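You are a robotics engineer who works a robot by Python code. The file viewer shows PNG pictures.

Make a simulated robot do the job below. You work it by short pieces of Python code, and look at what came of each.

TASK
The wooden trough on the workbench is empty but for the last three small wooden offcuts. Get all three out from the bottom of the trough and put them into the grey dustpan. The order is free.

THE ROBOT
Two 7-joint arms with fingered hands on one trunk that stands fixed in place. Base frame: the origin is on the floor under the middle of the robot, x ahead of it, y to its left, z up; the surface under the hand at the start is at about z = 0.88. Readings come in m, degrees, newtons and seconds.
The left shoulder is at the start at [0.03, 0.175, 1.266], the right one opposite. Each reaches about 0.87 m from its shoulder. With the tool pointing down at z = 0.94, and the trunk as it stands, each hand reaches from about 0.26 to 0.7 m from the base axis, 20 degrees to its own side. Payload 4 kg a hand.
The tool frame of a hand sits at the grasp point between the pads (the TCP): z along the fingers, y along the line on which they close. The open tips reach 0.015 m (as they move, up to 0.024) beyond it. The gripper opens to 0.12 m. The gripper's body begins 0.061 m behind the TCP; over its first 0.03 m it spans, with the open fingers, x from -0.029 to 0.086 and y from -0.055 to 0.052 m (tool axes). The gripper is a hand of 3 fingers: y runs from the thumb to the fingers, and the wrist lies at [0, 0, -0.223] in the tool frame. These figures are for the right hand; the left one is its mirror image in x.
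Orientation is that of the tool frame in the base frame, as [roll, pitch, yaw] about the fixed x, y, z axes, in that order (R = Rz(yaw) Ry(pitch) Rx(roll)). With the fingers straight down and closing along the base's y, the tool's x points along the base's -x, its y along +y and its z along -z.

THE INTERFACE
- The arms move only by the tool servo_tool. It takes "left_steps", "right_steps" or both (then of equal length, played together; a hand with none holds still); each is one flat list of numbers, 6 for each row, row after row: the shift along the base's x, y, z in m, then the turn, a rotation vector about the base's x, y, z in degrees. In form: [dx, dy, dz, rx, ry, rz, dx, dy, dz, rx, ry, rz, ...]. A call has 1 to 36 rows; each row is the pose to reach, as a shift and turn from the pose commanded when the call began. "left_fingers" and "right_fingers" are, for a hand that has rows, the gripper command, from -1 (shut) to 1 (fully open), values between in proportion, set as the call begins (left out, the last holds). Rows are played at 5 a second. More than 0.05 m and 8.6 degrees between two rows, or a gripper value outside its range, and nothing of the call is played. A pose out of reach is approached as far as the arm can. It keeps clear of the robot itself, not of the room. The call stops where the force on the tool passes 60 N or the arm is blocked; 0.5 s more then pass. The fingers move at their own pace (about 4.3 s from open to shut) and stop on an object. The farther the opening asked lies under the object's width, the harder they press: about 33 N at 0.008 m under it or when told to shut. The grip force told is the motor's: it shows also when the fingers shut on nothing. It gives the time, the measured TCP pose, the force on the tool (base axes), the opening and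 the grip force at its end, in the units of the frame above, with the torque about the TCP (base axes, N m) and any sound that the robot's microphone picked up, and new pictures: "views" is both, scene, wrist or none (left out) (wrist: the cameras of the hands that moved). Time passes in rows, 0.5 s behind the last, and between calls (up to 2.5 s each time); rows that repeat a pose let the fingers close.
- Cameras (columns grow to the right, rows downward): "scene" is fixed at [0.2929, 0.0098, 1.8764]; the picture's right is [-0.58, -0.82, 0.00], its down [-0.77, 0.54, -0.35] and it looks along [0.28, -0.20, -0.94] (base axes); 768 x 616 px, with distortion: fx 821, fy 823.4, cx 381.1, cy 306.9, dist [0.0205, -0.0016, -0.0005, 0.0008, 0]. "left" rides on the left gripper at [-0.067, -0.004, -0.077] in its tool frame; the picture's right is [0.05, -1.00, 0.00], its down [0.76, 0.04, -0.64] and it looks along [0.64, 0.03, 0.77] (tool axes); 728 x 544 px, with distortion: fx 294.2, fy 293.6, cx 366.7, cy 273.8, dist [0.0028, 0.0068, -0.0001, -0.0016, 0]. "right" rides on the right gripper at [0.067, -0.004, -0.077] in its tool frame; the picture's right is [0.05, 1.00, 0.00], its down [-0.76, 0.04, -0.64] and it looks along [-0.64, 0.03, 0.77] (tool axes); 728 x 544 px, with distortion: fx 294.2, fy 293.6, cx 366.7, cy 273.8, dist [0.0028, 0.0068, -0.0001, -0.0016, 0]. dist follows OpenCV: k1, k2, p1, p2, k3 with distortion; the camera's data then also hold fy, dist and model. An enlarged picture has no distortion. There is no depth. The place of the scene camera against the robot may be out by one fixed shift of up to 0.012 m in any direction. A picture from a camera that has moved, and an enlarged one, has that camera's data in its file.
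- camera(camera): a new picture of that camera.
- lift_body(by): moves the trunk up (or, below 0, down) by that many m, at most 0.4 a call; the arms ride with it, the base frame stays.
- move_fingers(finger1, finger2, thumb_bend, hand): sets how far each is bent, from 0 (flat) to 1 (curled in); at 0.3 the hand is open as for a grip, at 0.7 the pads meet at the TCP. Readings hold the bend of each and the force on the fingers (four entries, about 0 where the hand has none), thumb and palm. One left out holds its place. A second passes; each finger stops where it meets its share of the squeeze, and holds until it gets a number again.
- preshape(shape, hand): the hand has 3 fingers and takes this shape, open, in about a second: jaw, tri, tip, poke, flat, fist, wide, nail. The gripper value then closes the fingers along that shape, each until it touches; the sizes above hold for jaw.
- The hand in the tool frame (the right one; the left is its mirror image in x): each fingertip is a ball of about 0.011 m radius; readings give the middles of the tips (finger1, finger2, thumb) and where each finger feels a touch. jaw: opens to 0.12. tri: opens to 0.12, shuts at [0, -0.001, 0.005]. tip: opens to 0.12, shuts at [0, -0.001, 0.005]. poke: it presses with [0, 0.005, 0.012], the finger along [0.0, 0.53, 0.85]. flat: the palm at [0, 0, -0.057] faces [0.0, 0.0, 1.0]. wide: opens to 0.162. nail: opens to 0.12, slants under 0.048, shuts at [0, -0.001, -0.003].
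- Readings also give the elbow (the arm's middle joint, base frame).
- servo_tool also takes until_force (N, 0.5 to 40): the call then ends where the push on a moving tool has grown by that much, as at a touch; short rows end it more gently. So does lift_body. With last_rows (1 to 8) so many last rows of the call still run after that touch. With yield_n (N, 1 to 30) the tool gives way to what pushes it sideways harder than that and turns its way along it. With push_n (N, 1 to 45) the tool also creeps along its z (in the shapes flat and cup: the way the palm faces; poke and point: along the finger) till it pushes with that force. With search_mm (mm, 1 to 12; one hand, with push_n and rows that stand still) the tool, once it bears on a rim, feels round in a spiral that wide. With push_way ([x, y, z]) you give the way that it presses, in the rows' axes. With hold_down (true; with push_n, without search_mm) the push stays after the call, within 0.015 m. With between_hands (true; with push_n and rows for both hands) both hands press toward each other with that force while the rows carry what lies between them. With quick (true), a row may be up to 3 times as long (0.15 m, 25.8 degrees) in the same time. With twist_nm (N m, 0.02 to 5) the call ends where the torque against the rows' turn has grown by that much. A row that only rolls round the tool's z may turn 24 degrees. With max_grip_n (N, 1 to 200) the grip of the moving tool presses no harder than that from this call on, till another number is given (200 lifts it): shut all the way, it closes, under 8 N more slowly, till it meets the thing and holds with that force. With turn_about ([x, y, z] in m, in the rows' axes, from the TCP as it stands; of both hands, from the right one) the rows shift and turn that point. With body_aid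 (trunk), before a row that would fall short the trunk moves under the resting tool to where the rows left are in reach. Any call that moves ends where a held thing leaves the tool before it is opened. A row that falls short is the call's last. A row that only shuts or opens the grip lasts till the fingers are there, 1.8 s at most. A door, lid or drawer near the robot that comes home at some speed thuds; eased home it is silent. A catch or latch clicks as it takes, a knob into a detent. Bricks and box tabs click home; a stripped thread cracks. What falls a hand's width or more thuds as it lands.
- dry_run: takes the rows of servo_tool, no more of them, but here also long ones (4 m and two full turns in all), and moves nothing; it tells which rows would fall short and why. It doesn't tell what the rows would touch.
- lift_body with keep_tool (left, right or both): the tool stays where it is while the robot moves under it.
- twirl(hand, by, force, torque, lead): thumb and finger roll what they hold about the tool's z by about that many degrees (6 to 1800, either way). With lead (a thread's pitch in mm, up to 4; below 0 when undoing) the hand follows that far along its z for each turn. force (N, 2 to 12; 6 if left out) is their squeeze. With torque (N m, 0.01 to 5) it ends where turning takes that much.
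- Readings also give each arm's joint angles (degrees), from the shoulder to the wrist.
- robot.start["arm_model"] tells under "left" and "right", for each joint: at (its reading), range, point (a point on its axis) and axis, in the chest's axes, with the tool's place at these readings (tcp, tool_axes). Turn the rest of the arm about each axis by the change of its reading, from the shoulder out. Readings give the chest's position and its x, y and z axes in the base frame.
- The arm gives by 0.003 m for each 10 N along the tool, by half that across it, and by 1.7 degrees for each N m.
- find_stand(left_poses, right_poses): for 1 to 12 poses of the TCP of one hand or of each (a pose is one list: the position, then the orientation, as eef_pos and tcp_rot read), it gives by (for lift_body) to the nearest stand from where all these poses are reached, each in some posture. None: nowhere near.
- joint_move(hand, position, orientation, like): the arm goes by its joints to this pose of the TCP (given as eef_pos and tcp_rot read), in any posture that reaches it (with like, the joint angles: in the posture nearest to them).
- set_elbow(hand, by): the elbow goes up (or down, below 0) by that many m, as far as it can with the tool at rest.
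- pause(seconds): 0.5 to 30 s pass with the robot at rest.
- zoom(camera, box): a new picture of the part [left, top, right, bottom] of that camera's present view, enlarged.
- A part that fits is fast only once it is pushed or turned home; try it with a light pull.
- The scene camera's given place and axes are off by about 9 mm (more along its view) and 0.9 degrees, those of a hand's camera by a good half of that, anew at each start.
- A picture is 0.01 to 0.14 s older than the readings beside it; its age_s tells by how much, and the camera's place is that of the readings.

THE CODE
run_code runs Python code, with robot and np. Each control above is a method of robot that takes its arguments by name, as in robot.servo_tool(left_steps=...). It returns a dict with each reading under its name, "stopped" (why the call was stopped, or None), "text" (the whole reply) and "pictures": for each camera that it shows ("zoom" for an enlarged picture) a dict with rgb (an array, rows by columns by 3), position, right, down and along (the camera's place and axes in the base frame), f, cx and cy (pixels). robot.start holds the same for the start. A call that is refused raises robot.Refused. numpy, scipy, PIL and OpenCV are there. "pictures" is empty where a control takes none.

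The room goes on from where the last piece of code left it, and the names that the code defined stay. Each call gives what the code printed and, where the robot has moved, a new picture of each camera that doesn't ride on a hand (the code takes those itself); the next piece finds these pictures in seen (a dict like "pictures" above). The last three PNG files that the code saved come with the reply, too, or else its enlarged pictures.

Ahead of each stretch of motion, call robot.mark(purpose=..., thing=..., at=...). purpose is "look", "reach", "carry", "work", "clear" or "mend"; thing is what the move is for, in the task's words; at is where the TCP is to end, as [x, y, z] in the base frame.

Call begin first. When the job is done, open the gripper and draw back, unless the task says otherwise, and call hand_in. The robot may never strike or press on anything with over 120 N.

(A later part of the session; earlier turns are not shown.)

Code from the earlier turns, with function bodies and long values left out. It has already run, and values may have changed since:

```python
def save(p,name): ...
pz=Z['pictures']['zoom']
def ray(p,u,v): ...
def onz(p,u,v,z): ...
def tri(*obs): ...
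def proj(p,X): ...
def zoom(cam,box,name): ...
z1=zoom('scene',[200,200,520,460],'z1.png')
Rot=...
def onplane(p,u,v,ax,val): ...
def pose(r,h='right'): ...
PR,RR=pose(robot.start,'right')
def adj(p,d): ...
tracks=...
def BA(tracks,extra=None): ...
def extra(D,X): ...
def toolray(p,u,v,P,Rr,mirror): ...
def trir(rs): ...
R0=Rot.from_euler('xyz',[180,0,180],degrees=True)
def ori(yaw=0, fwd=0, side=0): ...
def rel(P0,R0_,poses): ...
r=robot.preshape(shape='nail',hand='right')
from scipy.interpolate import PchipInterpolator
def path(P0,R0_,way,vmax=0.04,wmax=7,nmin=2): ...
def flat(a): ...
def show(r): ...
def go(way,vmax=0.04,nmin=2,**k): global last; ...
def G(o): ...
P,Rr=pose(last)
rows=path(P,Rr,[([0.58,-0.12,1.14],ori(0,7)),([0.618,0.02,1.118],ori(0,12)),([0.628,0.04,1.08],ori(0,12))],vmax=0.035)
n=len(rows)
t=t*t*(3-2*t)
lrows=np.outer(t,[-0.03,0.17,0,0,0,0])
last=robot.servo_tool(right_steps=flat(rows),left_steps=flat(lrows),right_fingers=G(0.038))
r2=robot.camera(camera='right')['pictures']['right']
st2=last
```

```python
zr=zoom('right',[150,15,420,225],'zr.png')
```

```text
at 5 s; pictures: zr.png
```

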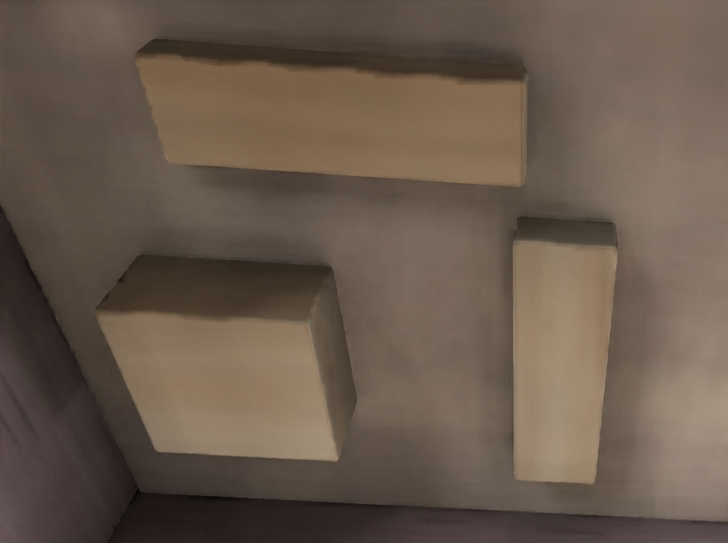

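```python
tracks.update({
'A1':[('s',pz,351,206),('r',zr,338,461)],'A2':[('s',pz,497,112),('r',zr,156,452)],'A3':[('s',pz,569,217),('r',zr,95,310)],'A4':[('s',pz,424,314),('r',zr,308,321)],
'A4b':[('s',pz,438,340),('r',zr,332,266)],'A3b':[('s',pz,581,247),('r',zr,139,254)],
'B1':[('s',pz,118,320),('r',zr,595,484)],'B2':[('s',pz,192,274),('r',zr,514,481)],'B3':[('s',pz,317,462),('r',zr,513,240)],'B4':[('s',pz,242,508),('r',zr,618,246)],
'C1':[('s',pz,331,498),('r',zr,524,187)],'C2':[('s',pz,566,343),('r',zr,167,162)],'C3':[('s',pz,604,394),('r',zr,134,55)],'C4':[('s',pz,368,549),('r',zr,526,82)],
'floorFR':[('s',pz,527,-1),('r',zr,139,491)],
'rimFR':[('s',z1,104,66),('r',r2,0,0)],
})
del tracks['rimFR']
tracks['Cb'].append(('r',zr,526,66))
D,X,o=BA(tracks,extra);print(D,o.cost)
for n in X: print(n,X[n])
for b in 'ABC': print(b,np.mean([X[b+str(i)] for i in (1,2,3,4)],0))
q=adj(r2,D['r'])
print('far rim',onz(q,300,329,1.051),onz(q,415,334,1.051),onz(q,300,336,1.051))
P,Rr=pose(last)
for t in last['right_fingertips']: print(proj(r2,P+Rr.apply(t)),proj(q,P+Rr.apply(t)))
```

```text
{'s': array([-0.0025, -0.0012, -0.0047,  0.011 ,  0.0052,  0.0016]), 'l': array([ 0.0003, -0.0006,  0.0001,  0.0016,  0.0083, -0.0065]), 'r': array([ 0.0019, -0.0006,  0.0004,  0.0051,  0.0035, -0.0004])} 8.859758707535383
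lip near [ 0.4055 -0.2242  0.8806]
lip back far [ 0.6451 -0.1782  0.885 ]
rim inner [ 0.5003 -0.1027  1.0514]
rim outer [ 0.5009 -0.115   1.0508]
nailb [ 0.4851 -0.1093  0.9446]
nailm [ 0.4849 -0.1093  0.9844]
ribfar [ 0.6405 -0.2462  0.8857]
ribfarb [ 0.6712 -0.3237  0.8856]
ribnear [ 0.4731 -0.3108  0.8857]
ribnearb [ 0.5034 -0.3893  0.8856]
backfar [ 0.7065 -0.3357  0.9298]
backnear [ 0.4826 -0.422   0.9339]
fj2 [ 0.4848 -0.2895  1.1853]
fj3 [ 0.4859 -0.2801  1.1622]
Cb [0.5945 0.028  0.9409]
A1 [ 0.679  -0.0217  0.9668]
A2 [ 0.6798 -0.0715  0.966 ]
A3 [ 0.6404 -0.0711  0.966 ]
A4 [ 0.6392 -0.0214  0.9671]
A4b [ 0.6401 -0.022   0.9377]
A3b [ 0.6407 -0.0717  0.9365]
B1 [0.695  0.0506 0.9501]
B2 [0.6935 0.0259 0.9529]
B3 [0.6229 0.026  0.9565]
B4 [0.6281 0.0508 0.9435]
C1 [0.6129 0.0283 0.9534]
C2 [ 0.6144 -0.0511  0.949 ]
C3 [ 0.5959 -0.0518  0.9469]
C4 [0.5966 0.028  0.9432]
floorFR [ 0.7184 -0.1013  0.9369]
A [ 0.6596 -0.0464  0.9665]
B [0.6599 0.0383 0.9508]
C [ 0.6049 -0.0116  0.9481]
far rim [0.721  0.0033 1.051 ] [0.722  0.0789 1.051 ] [0.7312 0.0021 1.051 ]
[464.2504 251.6656] [457.185  255.2361]
[442.2015 317.3558] [436.1848 320.7817]
[273.7157 281.9461] [266.2316 285.4113]
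at 5 s; pictures: none, as the robot has not moved
```

```python
def intool(p,u,v,x,st):
    P,Rr=pose(st);o,d=toolray(p,u,v,P,Rr,False);return o+d*(x-o[0])/d[0]
for nm,uv,x in [('thumb j2',(127,320),0.012),('thumb j2 out',(55,350),0.012),('thumb j2 top',(140,285),0.012),('thumb j3',(243,308),0.0),('thumb tip',(281,290),0.0),('thumb nail',(280,253),0.0),('f j2',(624,290),0.027),('f j2 out',(688,322),0.027),('f j3',(521,239),0.026),('f j3 out',(562,252),0.026),('f tip',(462,258),0.015),('f nail',(445,230),0.015)]:
    print(nm,intool(r2,*uv,x,st2))
zt=zoom('right',[40,200,400,400],'zt.png')
```

```text
thumb j2 [ 0.012  -0.0551 -0.0323]
thumb j2 out [ 0.012  -0.0639 -0.0406]
thumb j2 top [ 0.012  -0.059  -0.0207]
thumb j3 [ 0.     -0.037  -0.0164]
thumb tip [ 0.     -0.0277 -0.0081]
thumb nail [ 0.     -0.0325  0.0117]
f j2 [ 0.027   0.0517 -0.0322]
f j2 out [ 0.027   0.0579 -0.0405]
f j3 [ 0.026   0.0384 -0.0126]
f j3 out [ 0.026   0.0466 -0.0177]
f tip [ 0.015   0.0272 -0.007 ]
f nail [0.015  0.0253 0.0086]
at 5 s; pictures: zt.png
```

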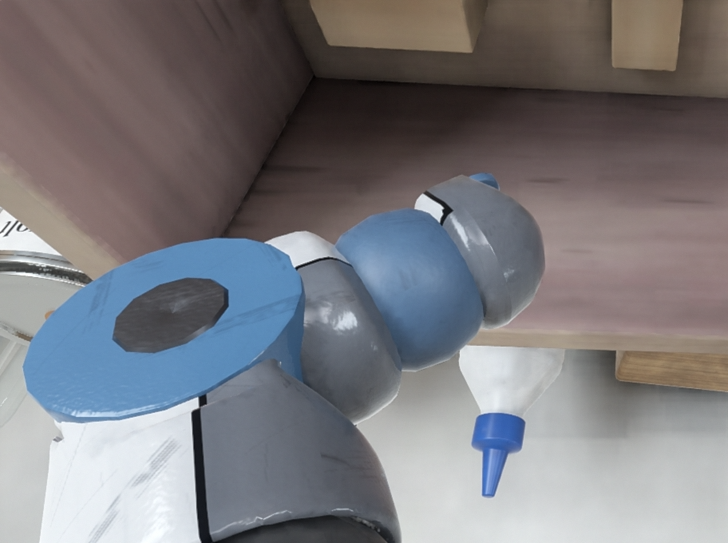

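```python
P,Rr=pose(last)
for f in (6,7,8,9):
    rows=path(P,Rr,[([0.645,0.039,1.0],ori(0,f+1)),([0.653,0.039,0.942],ori(0,f))])
    print(f,robot.dry_run(right_steps=flat(rows))['text'])
```

```text
6 every row is in reach
right fingertips at the last pose, as now bent (base frame): [[0.639, 0.068, 0.945], [0.669, 0.068, 0.948], [0.654, 0.008, 0.948]]
7 every row is in reach
right fingertips at the last pose, as now bent (base frame): [[0.639, 0.068, 0.945], [0.669, 0.068, 0.949], [0.654, 0.008, 0.948]]
8 every row is in reach
right fingertips at the last pose, as now bent (base frame): [[0.639, 0.068, 0.945], [0.669, 0.068, 0.949], [0.654, 0.008, 0.948]]
9 every row is in reach
right fingertips at the last pose, as now bent (base frame): [[0.639, 0.068, 0.944], [0.669, 0.068, 0.949], [0.654, 0.008, 0.948]]
at 5 s; pictures: scene
```

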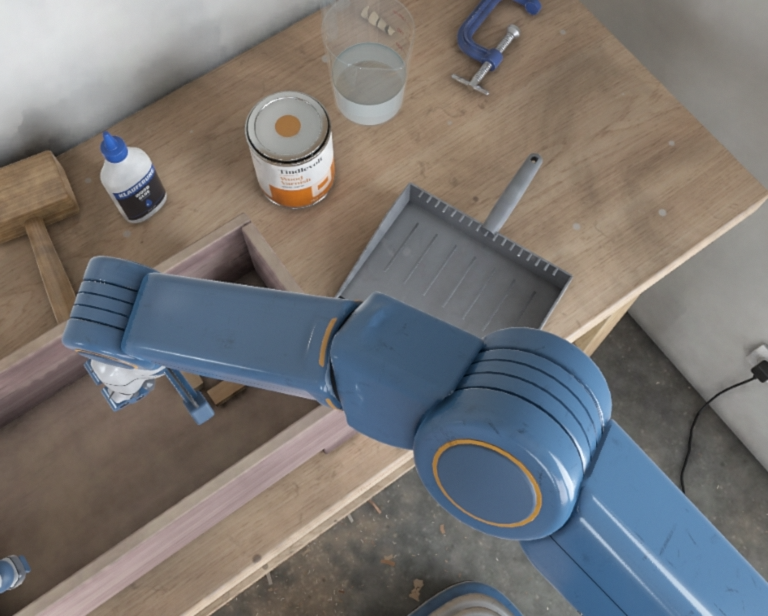

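```python
robot.mark(purpose='reach',thing='first wooden offcut',at=[0.653,0.039,0.948])
go([([0.645,0.039,1.01],ori(0,9)),([0.652,0.039,0.97],ori(0,7))],vmax=0.025)
r3=robot.camera(camera='right')['pictures']['right'];save(r3,'r3.png');st3=last
```

```text
stopped None t 6.7
right_eef_pos: [0.6545, 0.04, 0.9706]
right_tcp_rot: [179.9, 7.0, -180.0]
right_ft_force: [0.1, 0.3, 0.4]
right_wrist_torque: [0.03, -0.01, -0.04]
right_opening: 0.0392
right_finger_force: 0.1
right_shape: nail
right_bend: [0.62, 0.62, 0.5]
right_finger forces: [0.0, 0.0, 0.0, 0.1, 0.0, 0.1]
right_fingertips: [[0.0151, 0.0287, -0.0038], [-0.0146, 0.0284, -0.0041], [0.0001, -0.0309, -0.0045]]
right_joint angles: [-13.7, 89.3, 11.0, 29.1, -35.9, 64.1, -60.8]
right_elbow: [0.3546, -0.0806, 1.2658]
right joints allow a turn about the tool's z of: [240.0, -110.0]
chest position: [0.0001, 0.0004, 1.2651]
at 7 s; pictures: scene, r3.png
```

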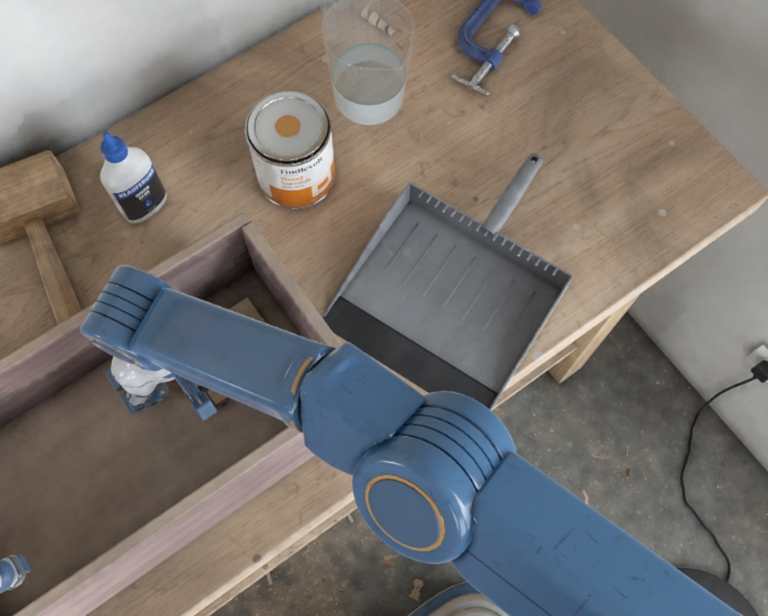

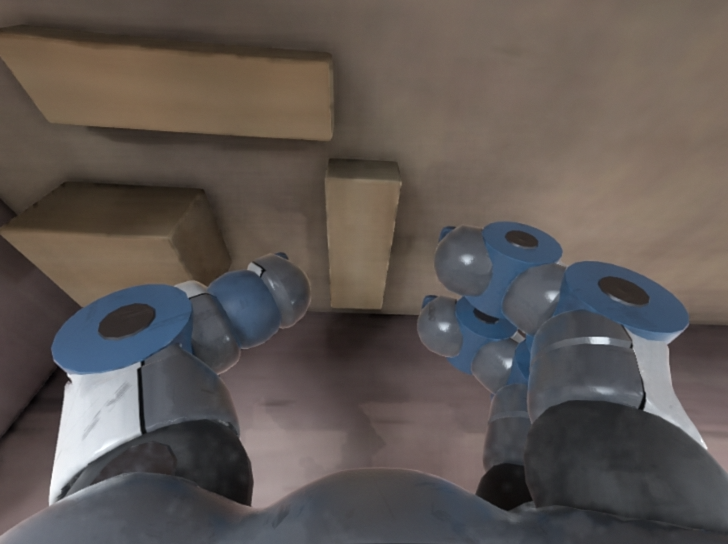

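```python
for n,uv in {'B1':(382,309),'B2':(332,308),'B3':(325,177),'B4':(402,181),'C1':(333,140),'C2':(49,121),'A4':(171,237),'A4b':(203,188),'A3b':(65,181),'Cb':(332,53)}.items(): tracks[n].append(('r',r3,*uv))
D,X,o=BA(tracks,extra);print(D,o.cost)
for n in list(X)[14:]: print(n,X[n])
for b in 'ABC': print(b,np.mean([X[b+str(i)] for i in (1,2,3,4)],0))
Bc=np.mean([X['B'+str(i)] for i in (1,2,3,4)],0)
if abs(Bc[1]-0.0385)<0.003:
    last=robot.servo_tool(right_steps=flat([[0,0,-z,0,0,0] for z in (0.005,0.01,0.014,0.017,0.019,0.021,0.023,0.025,0.027,0.029,0.031)]),until_force=3);show(last)
    save(robot.camera(camera='right')['pictures']['right'],'r4.png')
```

```text
{'s': array([ 0.0003, -0.0037, -0.0027,  0.0074,  0.0017,  0.0015]), 'l': array([-0.0014, -0.0001, -0.0018,  0.0001,  0.0067, -0.0053]), 'r': array([-0.0003, -0.0019,  0.0005,  0.0029,  0.0163,  0.008 ])} 13.939998240572852
Cb [0.595  0.0288 0.9373]
A1 [ 0.6791 -0.021   0.9647]
A2 [ 0.6803 -0.0708  0.9632]
A3 [ 0.6406 -0.0704  0.9634]
A4 [ 0.6404 -0.021   0.9634]
A4b [ 0.6404 -0.0213  0.9347]
A3b [ 0.6409 -0.0707  0.9339]
B1 [0.6946 0.0517 0.9495]
B2 [0.6945 0.027  0.9497]
B3 [0.6249 0.0266 0.9497]
B4 [0.625  0.0513 0.9494]
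C1 [0.6158 0.0289 0.9433]
C2 [ 0.6149 -0.0508  0.9451]
C3 [ 0.596  -0.0511  0.9445]
C4 [0.5961 0.0289 0.9429]
floorFR [ 0.7194 -0.1004  0.9331]
A [ 0.6601 -0.0458  0.9637]
B [0.6597 0.0392 0.9496]
C [ 0.6057 -0.011   0.9439]
stopped stopped in row 11 (right hand): the force on the tool changed by as much as was asked; the commanded pose now lies on the row's line, as far along as the tool got t 9.3
right_eef_pos: [0.6532, 0.0393, 0.9457]
right_tcp_rot: [-180.0, 7.0, -179.9]
right_ft_force: [-1.0, 0.0, 1.3]
right_wrist_torque: [-0.05, -0.02, -0.01]
right_opening: 0.0374
right_finger_force: 0.0
right_shape: nail
right_bend: [0.62, 0.62, 0.51]
right_finger forces: [0.1, 0.1, 0.1, 0.0, 1.6, 0.0]
right_fingertips: [[0.0151, 0.0287, -0.0038], [-0.0146, 0.0284, -0.0041], [-0.0003, -0.0293, -0.0037]]
right_touch: [-, -, [0.007, -0.0277, 0.0102]]
right_joint angles: [-13.4, 93.5, 10.7, 24.6, -35.8, 63.9, -62.0]
right_elbow: [0.3499, -0.0771, 1.2408]
right joints allow a turn about the tool's z of: [240.0, -110.0]
chest position: [-0.0001, 0.0003, 1.265]
stopped in row 11 (right hand): the force on the tool changed by as much as was asked; the commanded pose now lies on the row's line, as far along as the tool got
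at 9 s; pictures: scene, r4.png
```

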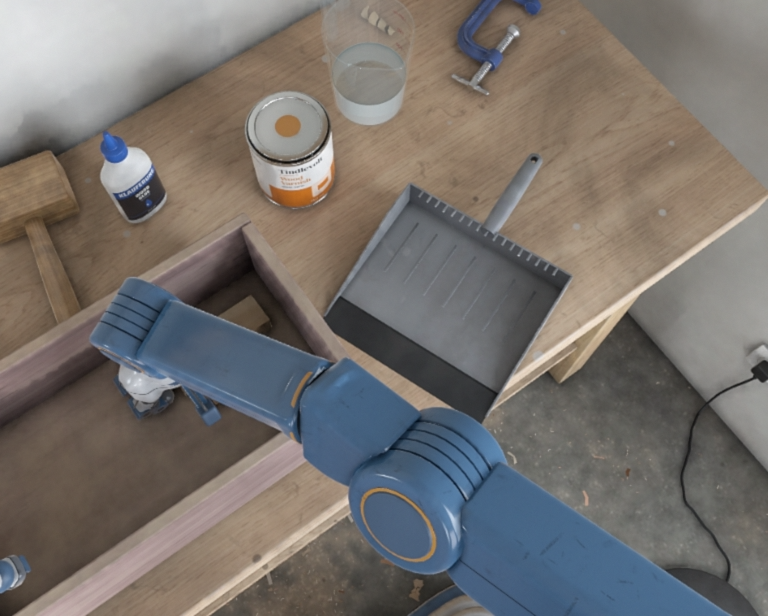

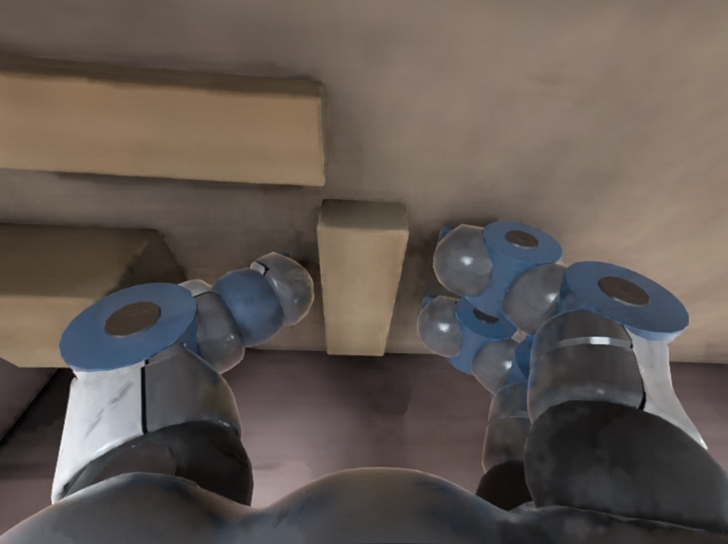

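```python
last=robot.servo_tool(right_steps=[0.]*6,right_fingers=-1,max_grip_n=8,push_n=2);show(last)
save(robot.camera(camera='right')['pictures']['right'],'r5.png')
```

```text
stopped None t 10.7
right_eef_pos: [0.6539, 0.0405, 0.9436]
right_tcp_rot: [179.8, 6.9, -179.9]
right_ft_force: [0.9, -0.2, 0.1]
right_wrist_torque: [0.02, -0.01, 0.01]
right_opening: 0.0206
right_finger_force: 8.7
right_shape: nail
right_bend: [0.73, 0.73, 0.58]
right_finger forces: [3.5, 3.5, 0.0, 0.0, 7.0, 0.1]
right_fingertips: [[0.0152, 0.0231, -0.0033], [-0.0152, 0.0227, -0.0029], [0.0002, -0.0209, -0.0047]]
right_touch: [[0.0153, 0.0142, -0.0028], [-0.0143, 0.0136, -0.0029], [-0.0003, -0.011, -0.0044]]
right_joint angles: [-13.4, 93.7, 10.8, 24.3, -35.8, 63.9, -62.2]
right_elbow: [0.3499, -0.0771, 1.2423]
right joints allow a turn about the tool's z of: [240.0, -110.0]
chest position: [0.0001, 0.0004, 1.265]
at 11 s; pictures: scene, r5.png
```

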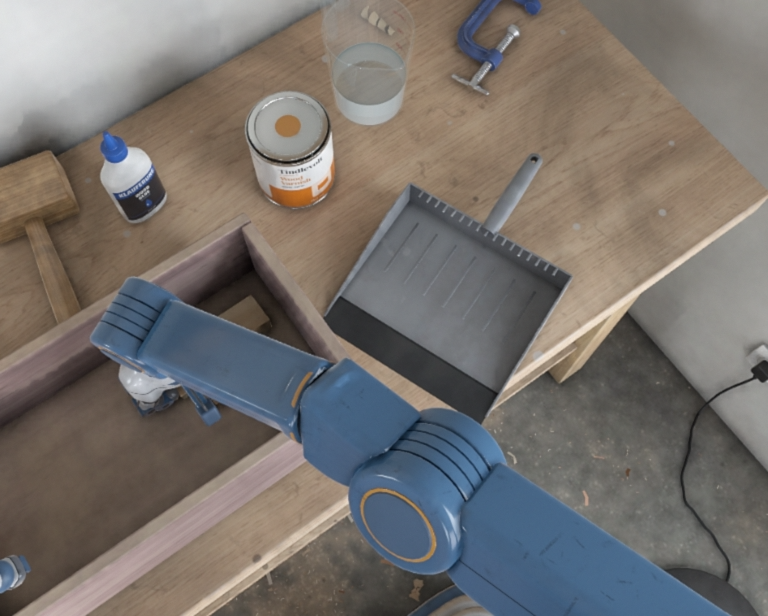

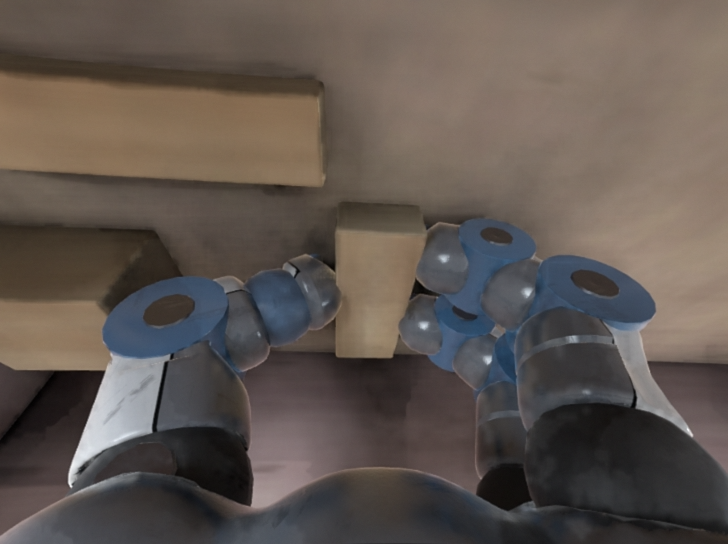

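```python
robot.mark(purpose='carry',thing='first wooden offcut, into the grey dustpan',at=[0.590,-0.258,0.892])
o7=ori(0,7)
go([([0.652,0.04,0.98],o7),([0.64,0.03,1.06],o7),([0.625,-0.03,1.10],o7),([0.605,-0.17,1.10],o7),([0.593,-0.245,1.04],o7),([0.590,-0.258,0.96],o7),([0.590,-0.258,0.906],o7)],vmax=0.032)
def touch(d=0.022,f=2):
    global last
    last=robot.servo_tool(right_steps=flat([[0,0,-z,0,0,0] for z in np.arange(0.0025,d+1e-6,0.0025)]),until_force=f);show(last)
if last['stopped'] is None and last['right_opening']>0.015: touch()
save(robot.camera(camera='right')['pictures']['right'],'r6.png')
```

```text
stopped None t 15.5
right_eef_pos: [0.5901, -0.2602, 0.9077]
right_tcp_rot: [-179.9, 7.3, -179.9]
right_ft_force: [0.3, 0.9, 0.1]
right_wrist_torque: [0.03, -0.01, 0.0]
right_opening: 0.0206
right_finger_force: 8.1
right_shape: nail
right_bend: [0.73, 0.73, 0.58]
right_finger forces: [3.6, 3.5, 0.0, 0.1, 7.0, 0.0]
right_fingertips: [[0.0152, 0.0231, -0.0033], [-0.0152, 0.0227, -0.0029], [0.0002, -0.0209, -0.0047]]
right_touch: [[0.0148, 0.0132, -0.0034], [-0.0139, 0.0143, -0.0029], [0.0002, -0.0103, -0.0052]]
right_joint angles: [15.9, 65.2, 4.3, 73.7, -39.4, 34.9, -74.3]
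right_elbow: [0.3347, -0.2921, 1.3366]
right joints allow a turn about the tool's z of: [310.0, -110.0]
chest position: [0.0001, 0.0004, 1.2651]
stopped stopped in row 8 (right hand): the force on the tool changed by as much as was asked; the commanded pose now lies on the row's line, as far along as the tool got t 17.5
right_eef_pos: [0.5899, -0.2594, 0.8933]
right_tcp_rot: [-179.9, 7.3, -179.9]
right_ft_force: [0.0, 0.0, 0.4]
right_wrist_torque: [-0.02, 0.02, -0.01]
right_opening: 0.022
right_finger_force: 7.9
right_shape: nail
right_bend: [0.73, 0.74, 0.58]
right_finger forces: [3.8, 3.8, 0.0, 0.0, 7.7, 0.0]
right_fingertips: [[0.0151, 0.0221, -0.0038], [-0.0148, 0.0222, -0.0044], [0.0002, -0.0209, -0.0047]]
right_touch: [[0.0145, 0.0133, -0.0036], [-0.0148, 0.0131, -0.0041], [-0.0003, -0.0117, -0.0049]]
right_joint angles: [16.2, 67.0, 4.0, 72.6, -39.7, 34.0, -74.3]
right_elbow: [0.3377, -0.2888, 1.3251]
right joints allow a turn about the tool's z of: [310.0, -110.0]
chest position: [-0.0001, 0.0004, 1.265]
stopped in row 8 (right hand): the force on the tool changed by as much as was asked; the commanded pose now lies on the row's line, as far along as the tool got
at 17 s; pictures: scene, r6.png
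```

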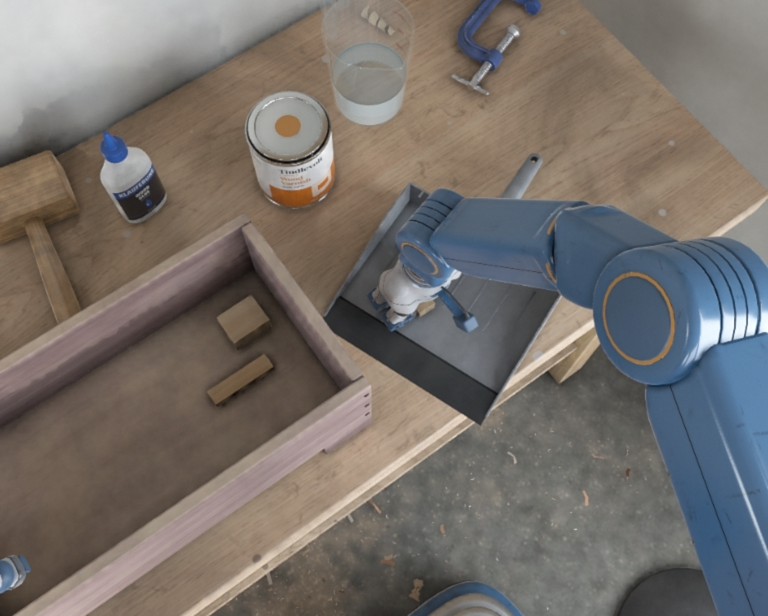

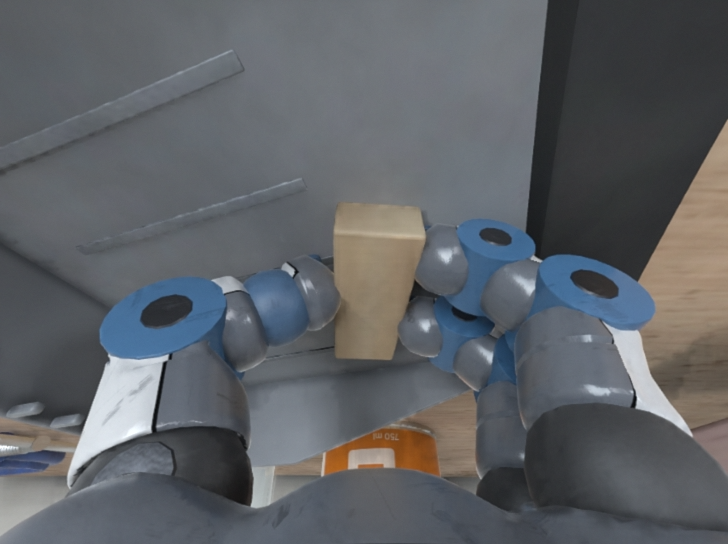

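```python
pz2=zoom('scene',[130,270,310,420],'pz2.png')
robot.mark(purpose='clear',thing='first wooden offcut',at=[0.590,-0.258,0.93])
last=robot.servo_tool(right_steps=flat([[0,0,0.0005,0,0,0],[0,0,0.001,0,0,0]]),right_fingers=G(0.034));show(last)
robot.mark(purpose='reach',thing='second wooden offcut',at=[0.606,0.006,0.945])
way=[([0.590,-0.259,0.94],o7),([0.591,-0.25,1.04],ori(-10,6)),([0.597,-0.17,1.10],ori(-35,4)),([0.604,-0.04,1.105],ori(-75,1)),([0.606,0.003,1.06],ori(-90,0)),([0.606,0.006,1.01],ori(-90,0)),([0.606,0.006,0.975],ori(-90,0))]
t=robot.dry_run(right_steps=flat(path(*pose(last),way,0.035)))['text'];print(t)
if t.startswith('every') and last['right_opening']>0.029: go(way,vmax=0.035)
r7=robot.camera(camera='right')['pictures']['right'];save(r7,'r7.png');st7=last
```

```text
stopped None t 19.2
right_eef_pos: [0.5892, -0.2595, 0.8945]
right_tcp_rot: [-179.9, 7.3, -179.9]
right_ft_force: [0.6, -0.4, 0.1]
right_wrist_torque: [0.01, -0.01, -0.02]
right_opening: 0.0327
right_finger_force: 0.0
right_shape: nail
right_bend: [0.64, 0.65, 0.53]
right_finger forces: [0.0, 0.0, 0.0, 0.1, 0.0, 0.0]
right_fingertips: [[0.0151, 0.0275, -0.0028], [-0.0149, 0.0268, -0.0038], [0.0006, -0.0285, -0.0053]]
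right_joint angles: [16.1, 66.8, 3.9, 72.8, -39.7, 34.0, -74.2]
right_elbow: [0.3374, -0.2905, 1.331]
right joints allow a turn about the tool's z of: [310.0, -110.0]
chest position: [0.0001, 0.0004, 1.2651]
every row is in reach
right fingertips at the last pose, as now bent (base frame): [[0.633, 0.021, 0.979], [0.633, -0.009, 0.98], [0.578, 0.006, 0.981]]
stopped None t 24.2
right_eef_pos: [0.6068, 0.0058, 0.9743]
right_tcp_rot: [-179.9, -0.2, 89.7]
right_ft_force: [-0.5, 0.6, -1.0]
right_wrist_torque: [0.02, 0.03, 0.02]
right_opening: 0.0339
right_finger_force: 0.0
right_shape: nail
right_bend: [0.64, 0.64, 0.52]
right_finger forces: [0.0, 0.0, 0.0, 0.0, 0.1, 0.0]
right_fingertips: [[0.0151, 0.0275, -0.0028], [-0.0149, 0.0268, -0.0038], [0.0, -0.0295, -0.0051]]
right_joint angles: [-17.7, 77.5, -8.3, 51.7, -13.2, 57.2, 23.5]
right_elbow: [0.3489, -0.0989, 1.3341]
right joints allow a turn about the tool's z of: [170.0, -210.0]
chest position: [0.0001, 0.0004, 1.2651]
at 24 s; pictures: scene, pz2.png, r7.png
```

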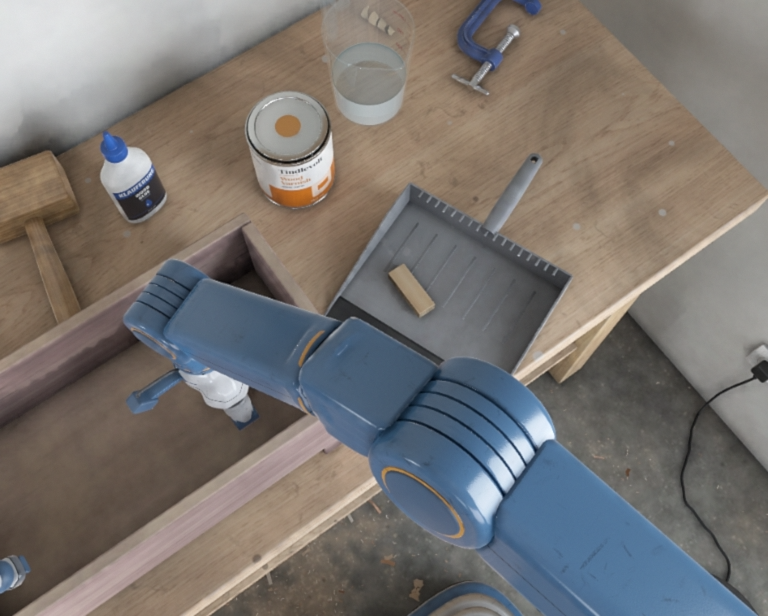

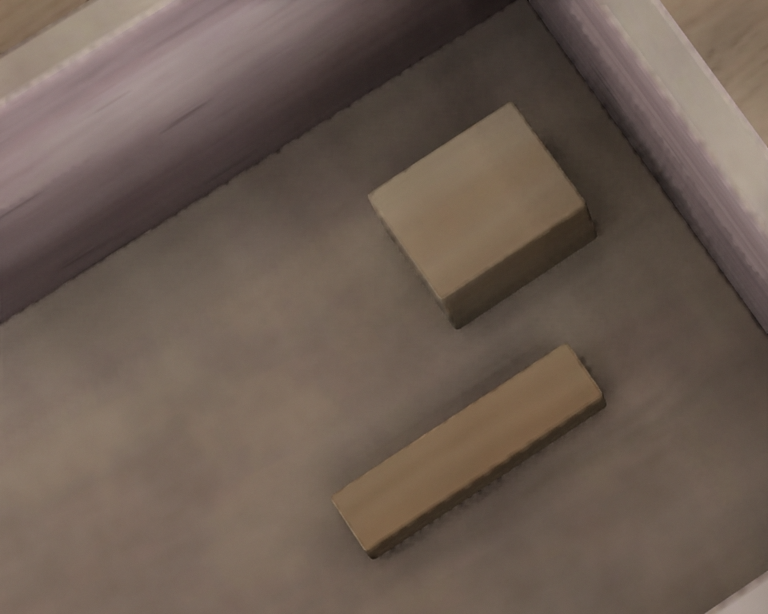

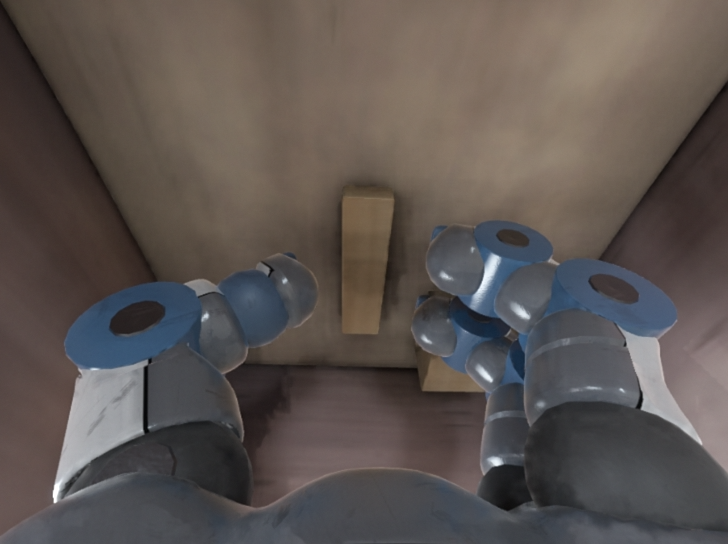

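```python
q=adj(r7,D['r'])
Cc=np.array([onz(q,u,v,0.9445) for u,v in [(343,195),(394,197),(378,334),(342,333)]]);print(Cc,Cc.mean(0))
Ac=np.array([onz(adj(pz2,D['s']),u,v,0.9637) for u,v in [(368,198),(512,101),(586,203),(443,301)]]);print(Ac,Ac.mean(0))
print('A corner',onz(q,422,391,0.9637),'end wall',onz(q,250,364,0.9345),onz(q,410,368,0.9345),'far wall',onz(q,720,90,0.9345),onz(q,610,247,0.9345),'near wall',onz(q,150,270,0.9345))
dx=Cc.mean(0)[0]-0.6065
assert abs(dx)<0.004
zs=(0.005,0.01,0.015,0.019,0.022,0.024,0.026,0.028,0.03,0.032,0.034,0.036,0.038)
last=robot.servo_tool(right_steps=flat([[dx*min(1,z/0.015),0.002*min(1,z/0.015),-z,0,0,0] for z in zs]),until_force=3);show(last)
if last['right_eef_pos'][2]<0.9475:
    last=robot.servo_tool(right_steps=[0.]*6,right_fingers=-1,max_grip_n=6,push_n=3);show(last)
save(robot.camera(camera='right')['pictures']['right'],'r8.png')
```

```text
[[ 0.5976  0.026   0.9445]
 [ 0.6168  0.0262  0.9445]
 [ 0.6174 -0.055   0.9445]
 [ 0.5975 -0.0549  0.9445]] [ 0.6073 -0.0144  0.9445]
[[ 0.6788 -0.0263  0.9637]
 [ 0.6803 -0.0763  0.9637]
 [ 0.641  -0.0768  0.9637]
 [ 0.6396 -0.0274  0.9637]] [ 0.6599 -0.0517  0.9637]
A corner [ 0.6435 -0.0805  0.9637] end wall [ 0.5361 -0.1019  0.9345] [ 0.6439 -0.1033  0.9345] far wall [0.722  0.064  0.9345] [0.7236 0.0013 0.9345] near wall [ 0.5037 -0.0225  0.9345]
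stopped stopped in row 12 (right hand): the force on the tool changed by as much as was asked; the commanded pose now lies on the row's line, as far along as the tool got t 27.2
right_eef_pos: [0.6057, 0.0079, 0.9442]
right_tcp_rot: [-179.9, -0.2, 89.7]
right_ft_force: [0.0, -0.1, 0.4]
right_wrist_torque: [0.0, 0.01, -0.01]
right_opening: 0.0339
right_finger_force: 0.0
right_shape: nail
right_bend: [0.64, 0.64, 0.52]
right_finger forces: [0.1, 0.0, 0.1, 0.1, 0.5, 0.0]
right_fingertips: [[0.0151, 0.0275, -0.0028], [-0.0149, 0.0268, -0.0038], [0.0, -0.0295, -0.0051]]
right_touch: [-, -, [-0.0049, -0.0273, 0.0091]]
right_joint angles: [-16.8, 81.6, -8.3, 48.6, -13.2, 56.0, 23.3]
right_elbow: [0.3522, -0.0934, 1.3133]
right joints allow a turn about the tool's z of: [170.0, -210.0]
chest position: [-0.0001, 0.0004, 1.265]
stopped in row 12 (right hand): the force on the tool changed by as much as was asked; the commanded pose now lies on the row's line, as far along as the tool got
stopped None t 28.6
right_eef_pos: [0.6062, 0.0081, 0.9429]
right_tcp_rot: [-179.9, -0.2, 89.7]
right_ft_force: [-1.4, 0.4, 0.8]
right_wrist_torque: [0.02, -0.02, 0.0]
right_opening: 0.0166
right_finger_force: 6.4
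right_shape: nail
right_bend: [0.75, 0.75, 0.59]
right_finger forces: [2.4, 2.4, 0.0, 0.1, 5.6, 0.0]
right_fingertips: [[0.0144, 0.0191, -0.0031], [-0.0156, 0.0186, -0.0032], [0.0003, -0.0208, -0.0049]]
right_touch: [[0.0153, 0.01, -0.0024], [-0.0151, 0.0103, -0.0036], [0.0, -0.0096, -0.003]]
right_joint angles: [-16.8, 81.7, -8.3, 48.4, -13.2, 56.1, 23.3]
right_elbow: [0.3518, -0.095, 1.3087]
right joints allow a turn about the tool's z of: [170.0, -210.0]
chest position: [0.0, 0.0004, 1.265]
at 29 s; pictures: scene, r8.png
```

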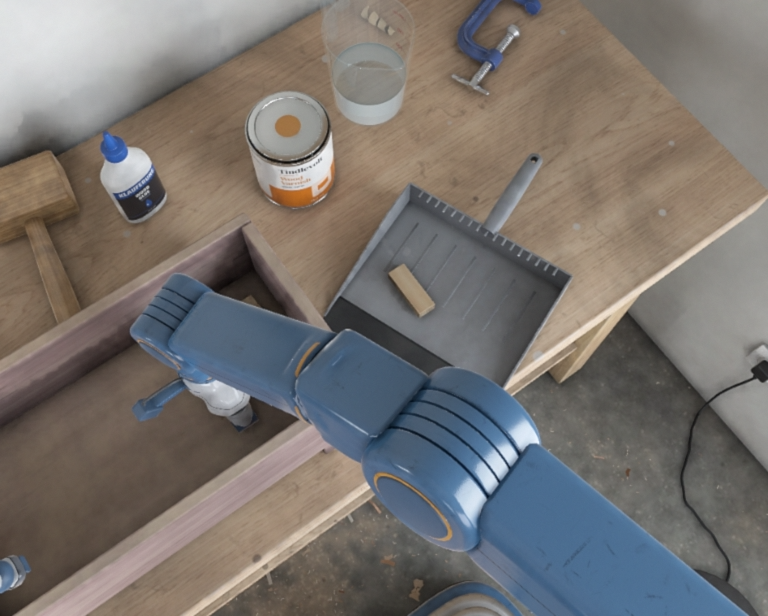

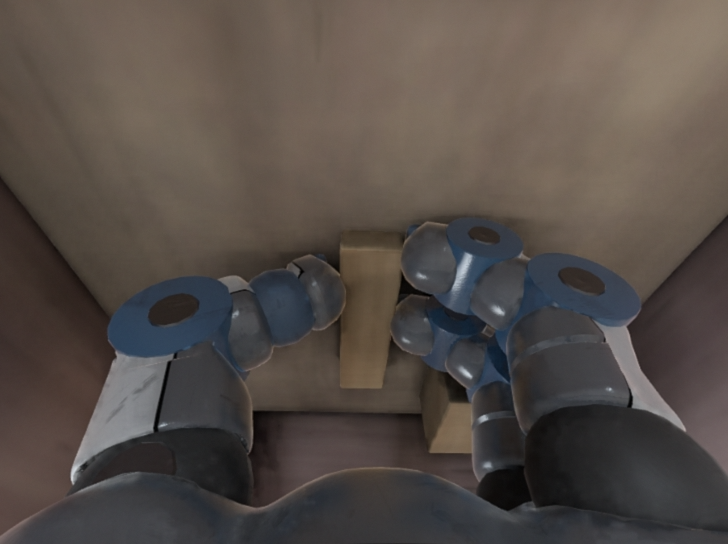

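```python
robot.mark(purpose='carry',thing='second wooden offcut, into the grey dustpan',at=[0.521,-0.306,0.893])
go([([0.606,0.008,0.98],ori(-90,0)),([0.603,0.002,1.065],ori(-90,0)),([0.59,-0.06,1.112],ori(-86,0)),([0.555,-0.19,1.108],ori(-78,0)),([0.527,-0.288,1.04],ori(-70,0)),([0.521,-0.306,0.96],ori(-69,0)),([0.521,-0.306,0.906],ori(-69,0))],vmax=0.03)
if last['stopped'] is None and last['right_opening']>0.012: touch()
save(robot.camera(camera='right')['pictures']['right'],'r9.png')
```

```text
stopped None t 34.0
right_eef_pos: [0.5209, -0.3056, 0.907]
right_tcp_rot: [-179.9, 0.4, 110.9]
right_ft_force: [-0.7, -0.5, 0.2]
right_wrist_torque: [-0.01, 0.03, 0.01]
right_opening: 0.015
right_finger_force: 5.8
right_shape: nail
right_bend: [0.75, 0.75, 0.6]
right_finger forces: [2.9, 2.4, 0.1, 0.1, 5.2, 0.0]
right_fingertips: [[0.0153, 0.0183, -0.0028], [-0.0156, 0.0186, -0.0032], [0.0001, -0.0201, -0.0035]]
right_touch: [[0.0154, 0.01, -0.0037], [-0.0141, 0.0098, -0.0031], [0.0003, -0.0094, -0.0018]]
right_joint angles: [13.1, 59.6, -9.0, 83.6, -21.8, 32.8, -20.2]
right_elbow: [0.3262, -0.2916, 1.3694]
right joints allow a turn about the tool's z of: [250.0, -180.0]
chest position: [0.0001, 0.0003, 1.2651]
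stopped stopped in row 7 (right hand): the force on the tool changed by as much as was asked; the commanded pose now lies on the row's line, as far along as the tool got t 36.0
right_eef_pos: [0.522, -0.305, 0.8924]
right_tcp_rot: [-179.8, 0.4, 110.9]
right_ft_force: [-0.4, -0.1, 0.8]
right_wrist_torque: [0.01, 0.0, -0.01]
right_opening: 0.0161
right_finger_force: 5.8
right_shape: nail
right_bend: [0.75, 0.75, 0.59]
right_finger forces: [3.7, 2.9, 0.0, 0.0, 6.3, 0.0]
right_fingertips: [[0.0158, 0.0183, -0.0034], [-0.0156, 0.0186, -0.0032], [-0.0003, -0.0184, -0.0054]]
right_touch: [[0.0152, 0.01, -0.0029], [-0.0153, 0.0104, -0.0027], [0.0001, -0.0099, -0.0027]]
right_joint angles: [13.6, 61.6, -9.1, 82.2, -21.9, 32.2, -20.3]
right_elbow: [0.3309, -0.2908, 1.3574]
right joints allow a turn about the tool's z of: [250.0, -180.0]
chest position: [0.0002, 0.0003, 1.265]
stopped in row 7 (right hand): the force on the tool changed by as much as was asked; the commanded pose now lies on the row's line, as far along as the tool got
at 36 s; pictures: scene, r9.png
```

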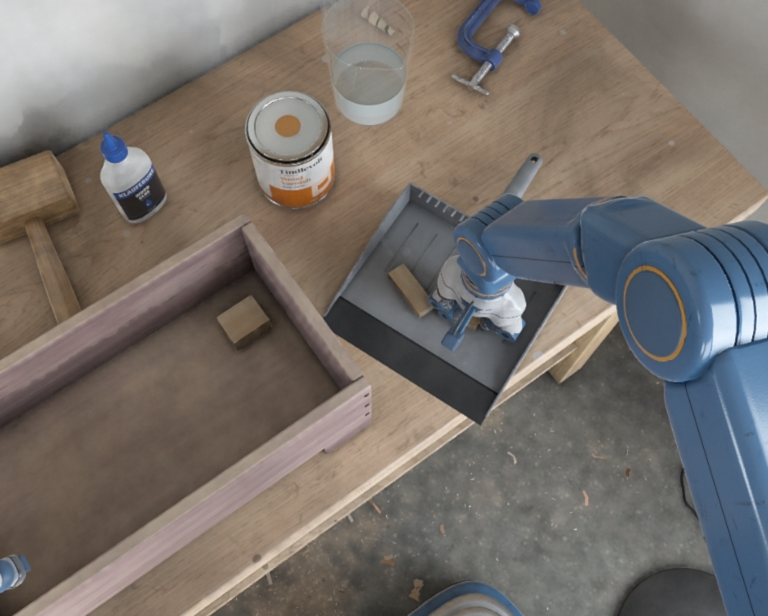

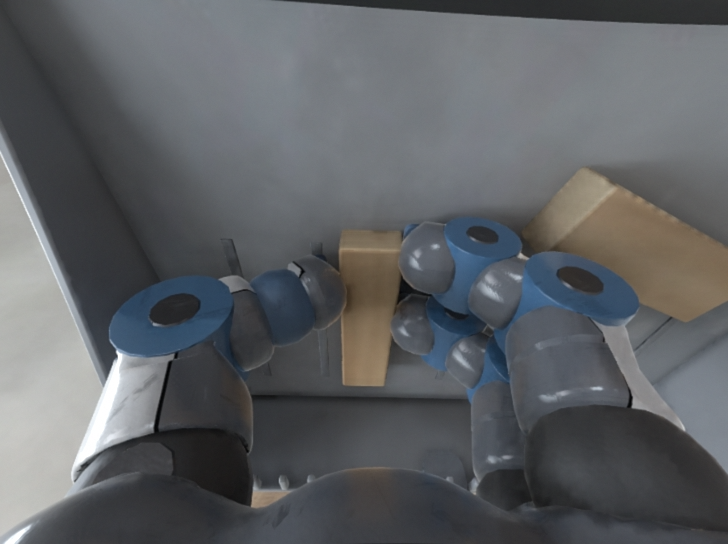

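```python
robot.mark(purpose='clear',thing='second wooden offcut',at=[0.522,-0.305,0.96])
last=robot.servo_tool(right_steps=flat([[0,0,0.0005,0,0,0],[0,0,0.001,0,0,0]]),right_fingers=G(0.028));show(last)
assert last['right_opening']>0.023
go([([0.522,-0.305,0.96],ori(-69,0))])
robot.mark(purpose='reach',thing='third wooden offcut',at=[0.66,-0.05,0.962])
last=robot.preshape(shape='jaw',hand='right')
oA=ori(-90,7,-6)
way=[([0.54,-0.28,1.06],ori(-72,1,-1)),([0.59,-0.17,1.118],ori(-81,4,-3)),([0.632,-0.055,1.118],ori(-89,7,-6)),([0.641,-0.034,1.085],oA)]
t=robot.dry_run(right_steps=flat(path(*pose(last),way+[([0.66,-0.05,0.955],oA)],0.033)))['text'];print(t)
if t.startswith('every'): go(way,vmax=0.033,right_fingers=G(0.055))
r10=robot.camera(camera='right')['pictures']['right'];save(r10,'r10.png');st10=last
```

```text
stopped None t 37.7
right_eef_pos: [0.5212, -0.3071, 0.893]
right_tcp_rot: [-179.9, 0.4, 110.9]
right_ft_force: [0.7, 0.1, 0.3]
right_wrist_torque: [0.02, 0.01, 0.0]
right_opening: 0.0273
right_finger_force: 0.0
right_shape: nail
right_bend: [0.67, 0.66, 0.55]
right_finger forces: [0.0, 0.1, 0.0, 0.0, 0.0, 0.1]
right_fingertips: [[0.0161, 0.0238, -0.0033], [-0.0149, 0.0249, -0.0032], [0.0003, -0.0264, -0.0048]]
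right_joint angles: [13.7, 61.5, -9.0, 82.2, -21.9, 32.2, -20.4]
right_elbow: [0.3276, -0.2916, 1.3583]
right joints allow a turn about the tool's z of: [250.0, -180.0]
chest position: [0.0001, 0.0003, 1.2651]
stopped None t 39.2
right_eef_pos: [0.5211, -0.3038, 0.961]
right_tcp_rot: [179.8, -0.3, 111.0]
right_ft_force: [-0.2, 0.0, -0.8]
right_wrist_torque: [-0.02, 0.02, 0.0]
right_opening: 0.0273
right_finger_force: 0.1
right_shape: nail
right_bend: [0.67, 0.66, 0.55]
right_finger forces: [0.0, 0.0, 0.1, 0.0, 0.1, 0.0]
right_fingertips: [[0.0161, 0.0238, -0.0033], [-0.0149, 0.0249, -0.0032], [0.0003, -0.0264, -0.0048]]
right_joint angles: [11.6, 52.4, -8.1, 86.8, -21.0, 37.3, -20.8]
right_elbow: [0.3111, -0.2931, 1.4089]
right joints allow a turn about the tool's z of: [250.0, -180.0]
chest position: [0.0001, 0.0003, 1.265]
every row is in reach
right fingertips at the last pose, as now bent (base frame): [[0.728, -0.034, 0.956], [0.728, -0.065, 0.959], [0.592, -0.052, 0.943]]
stopped None t 44.3
right_eef_pos: [0.6436, -0.0339, 1.0862]
right_tcp_rot: [173.1, 5.8, 90.3]
right_ft_force: [-0.5, 0.2, 0.6]
right_wrist_torque: [-0.05, 0.0, 0.0]
right_opening: 0.0552
right_finger_force: 0.1
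right_shape: jaw
right_bend: [0.52, 0.52, 0.52]
right_finger forces: [0.0, 0.1, 0.0, 0.1, 0.0, 0.1]
right_fingertips: [[0.0148, 0.0379, 0.0037], [-0.015, 0.0378, 0.0045], [-0.0006, -0.039, 0.0027]]
right_joint angles: [-20.9, 68.0, -12.4, 50.4, -17.1, 63.4, 22.2]
right_elbow: [0.3318, -0.1063, 1.3867]
right joints allow a turn about the tool's z of: [170.0, -210.0]
chest position: [0.0002, 0.0004, 1.2651]
at 44 s; pictures: scene, r10.png
```

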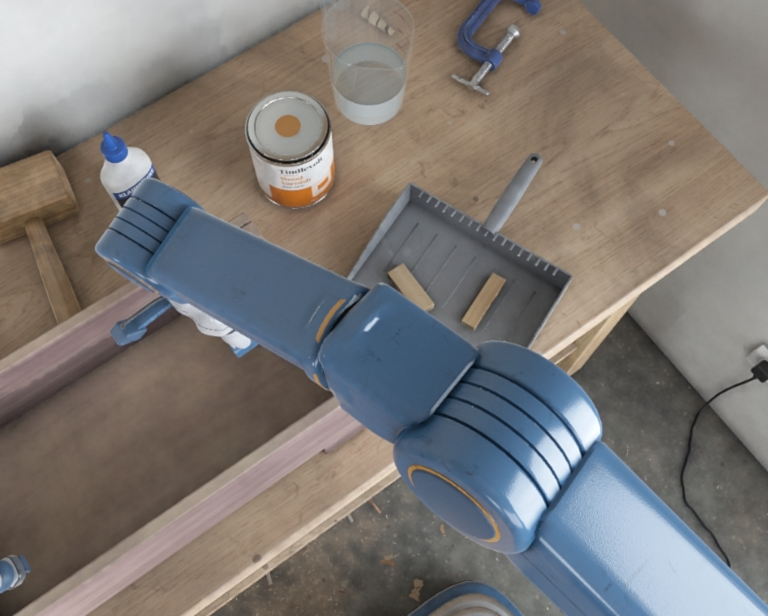

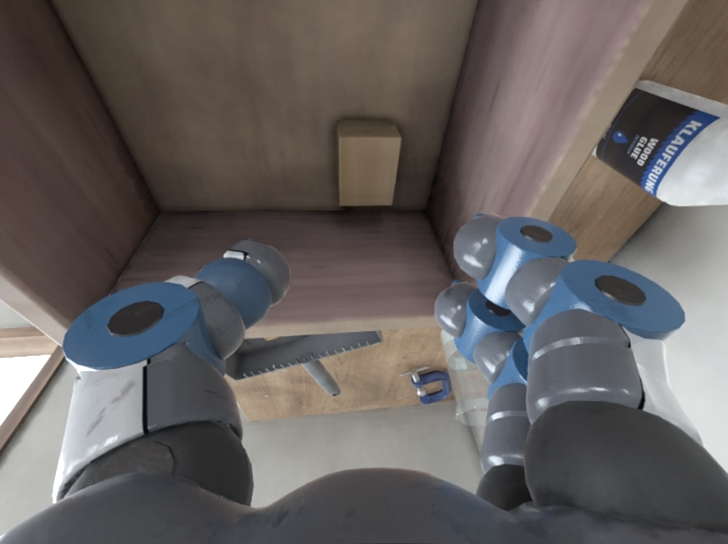

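```python
for q in (r10,adj(r10,D['r'])):
    Ac=np.array([onz(q,u,v,0.9637) for u,v in [(338,137),(402,137),(392,205),(339,205)]]);print(Ac,Ac.mean(0))
    print('floor corner',onz(q,426,210,0.9345),onz(q,465,50,0.9345),'far rim',onz(q,537,197,1.051),onz(q,640,20,1.051),'end rim',onz(q,270,324,1.051),onz(q,425,316,1.051))
    for nm,uv,x in [('f j2',(621,290),0.027),('f j2 out',(685,318),0.027),('f j2 out',(670,292),0.027),('f j2 out',(645,277),0.027),('f j3',(536,234),0.026),('f j3 out',(575,240),0.026),('f tip',(481,246),0.015)]:
        print(nm,intool(q,*uv,x,st10))
zq=zoom('right',[300,90,560,280],'zq.png')
```

```text
[[ 0.6387 -0.0351  0.9637]
 [ 0.6797 -0.0339  0.9637]
 [ 0.68   -0.0846  0.9637]
 [ 0.6395 -0.0845  0.9637]] [ 0.6595 -0.0595  0.9637]
floor corner [ 0.7201 -0.1088  0.9345] [0.719  0.0084 0.9345] far rim [ 0.7206 -0.0243  1.051 ] [0.7218 0.0333 1.051 ] end rim [ 0.5953 -0.1086  1.051 ] [ 0.6889 -0.1089  1.051 ]
f j2 [ 0.027   0.0494 -0.0324]
f j2 out [ 0.027   0.0564 -0.0395]
f j2 out [ 0.027   0.0595 -0.0323]
f j2 out [ 0.027   0.0577 -0.0278]
f j3 [ 0.026   0.0422 -0.0102]
f j3 out [ 0.026   0.0515 -0.0123]
f tip [ 0.015   0.0339 -0.0005]
[[ 0.6421 -0.0327  0.9637]
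 [ 0.6828 -0.0315  0.9637]
 [ 0.6834 -0.0818  0.9637]
 [ 0.6432 -0.0816  0.9637]] [ 0.6629 -0.0569  0.9637]
floor corner [ 0.7242 -0.106   0.9345] [0.7226 0.0107 0.9345] far rim [ 0.7222 -0.0221  1.051 ] [0.7232 0.0353 1.051 ] end rim [ 0.5986 -0.1035  1.051 ] [ 0.6907 -0.1054  1.051 ]
f j2 [ 0.027   0.0521 -0.0298]
f j2 out [ 0.027   0.0594 -0.0373]
f j2 out [ 0.027   0.0627 -0.0299]
f j2 out [ 0.027   0.061  -0.0251]
f j3 [ 0.026   0.0451 -0.0066]
f j3 out [ 0.026   0.0548 -0.0089]
f tip [0.015  0.0363 0.003 ]
at 44 s; pictures: zq.png
```

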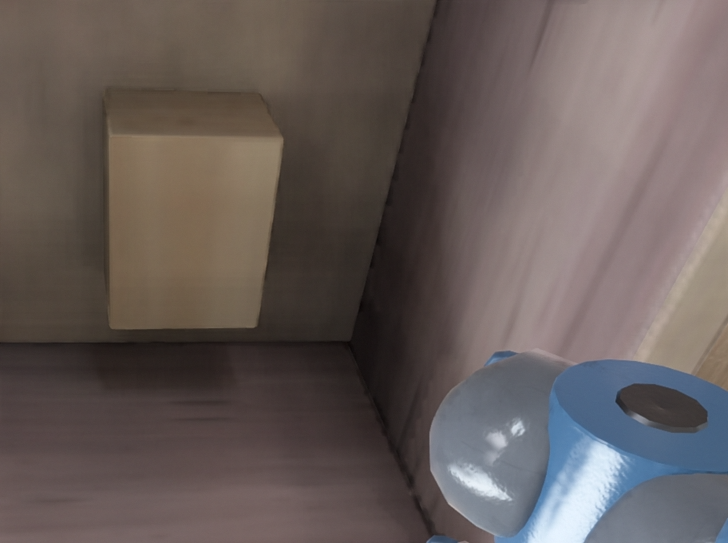

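```python
robot.mark(purpose='reach',thing='third wooden offcut',at=[0.6565,-0.053,0.958])
oA=ori(-90,7.5,-6)
go([([0.648,-0.043,1.03],oA),([0.654,-0.05,0.988],oA)],vmax=0.02,right_fingers=G(0.060))
r11=robot.camera(camera='right')['pictures']['right'];save(r11,'r11.png');st11=last
```

```text
stopped None t 46.6
right_eef_pos: [0.6531, -0.0508, 0.9874]
right_tcp_rot: [172.4, 6.3, 89.8]
right_ft_force: [0.1, 0.3, 0.0]
right_wrist_torque: [-0.01, -0.03, 0.02]
right_opening: 0.0599
right_finger_force: 0.0
right_shape: jaw
right_bend: [0.5, 0.5, 0.5]
right_finger forces: [0.0, 0.1, 0.0, 0.1, 0.0, 0.0]
right_fingertips: [[0.0143, 0.0397, 0.004], [-0.015, 0.0403, 0.0041], [0.0001, -0.0421, 0.0034]]
right_joint angles: [-16.7, 77.5, -13.4, 48.4, -17.8, 54.4, 22.8]
right_elbow: [0.3528, -0.1047, 1.3318]
right joints allow a turn about the tool's z of: [170.0, -210.0]
chest position: [0.0001, 0.0005, 1.2651]
at 47 s; pictures: scene, r11.png
```

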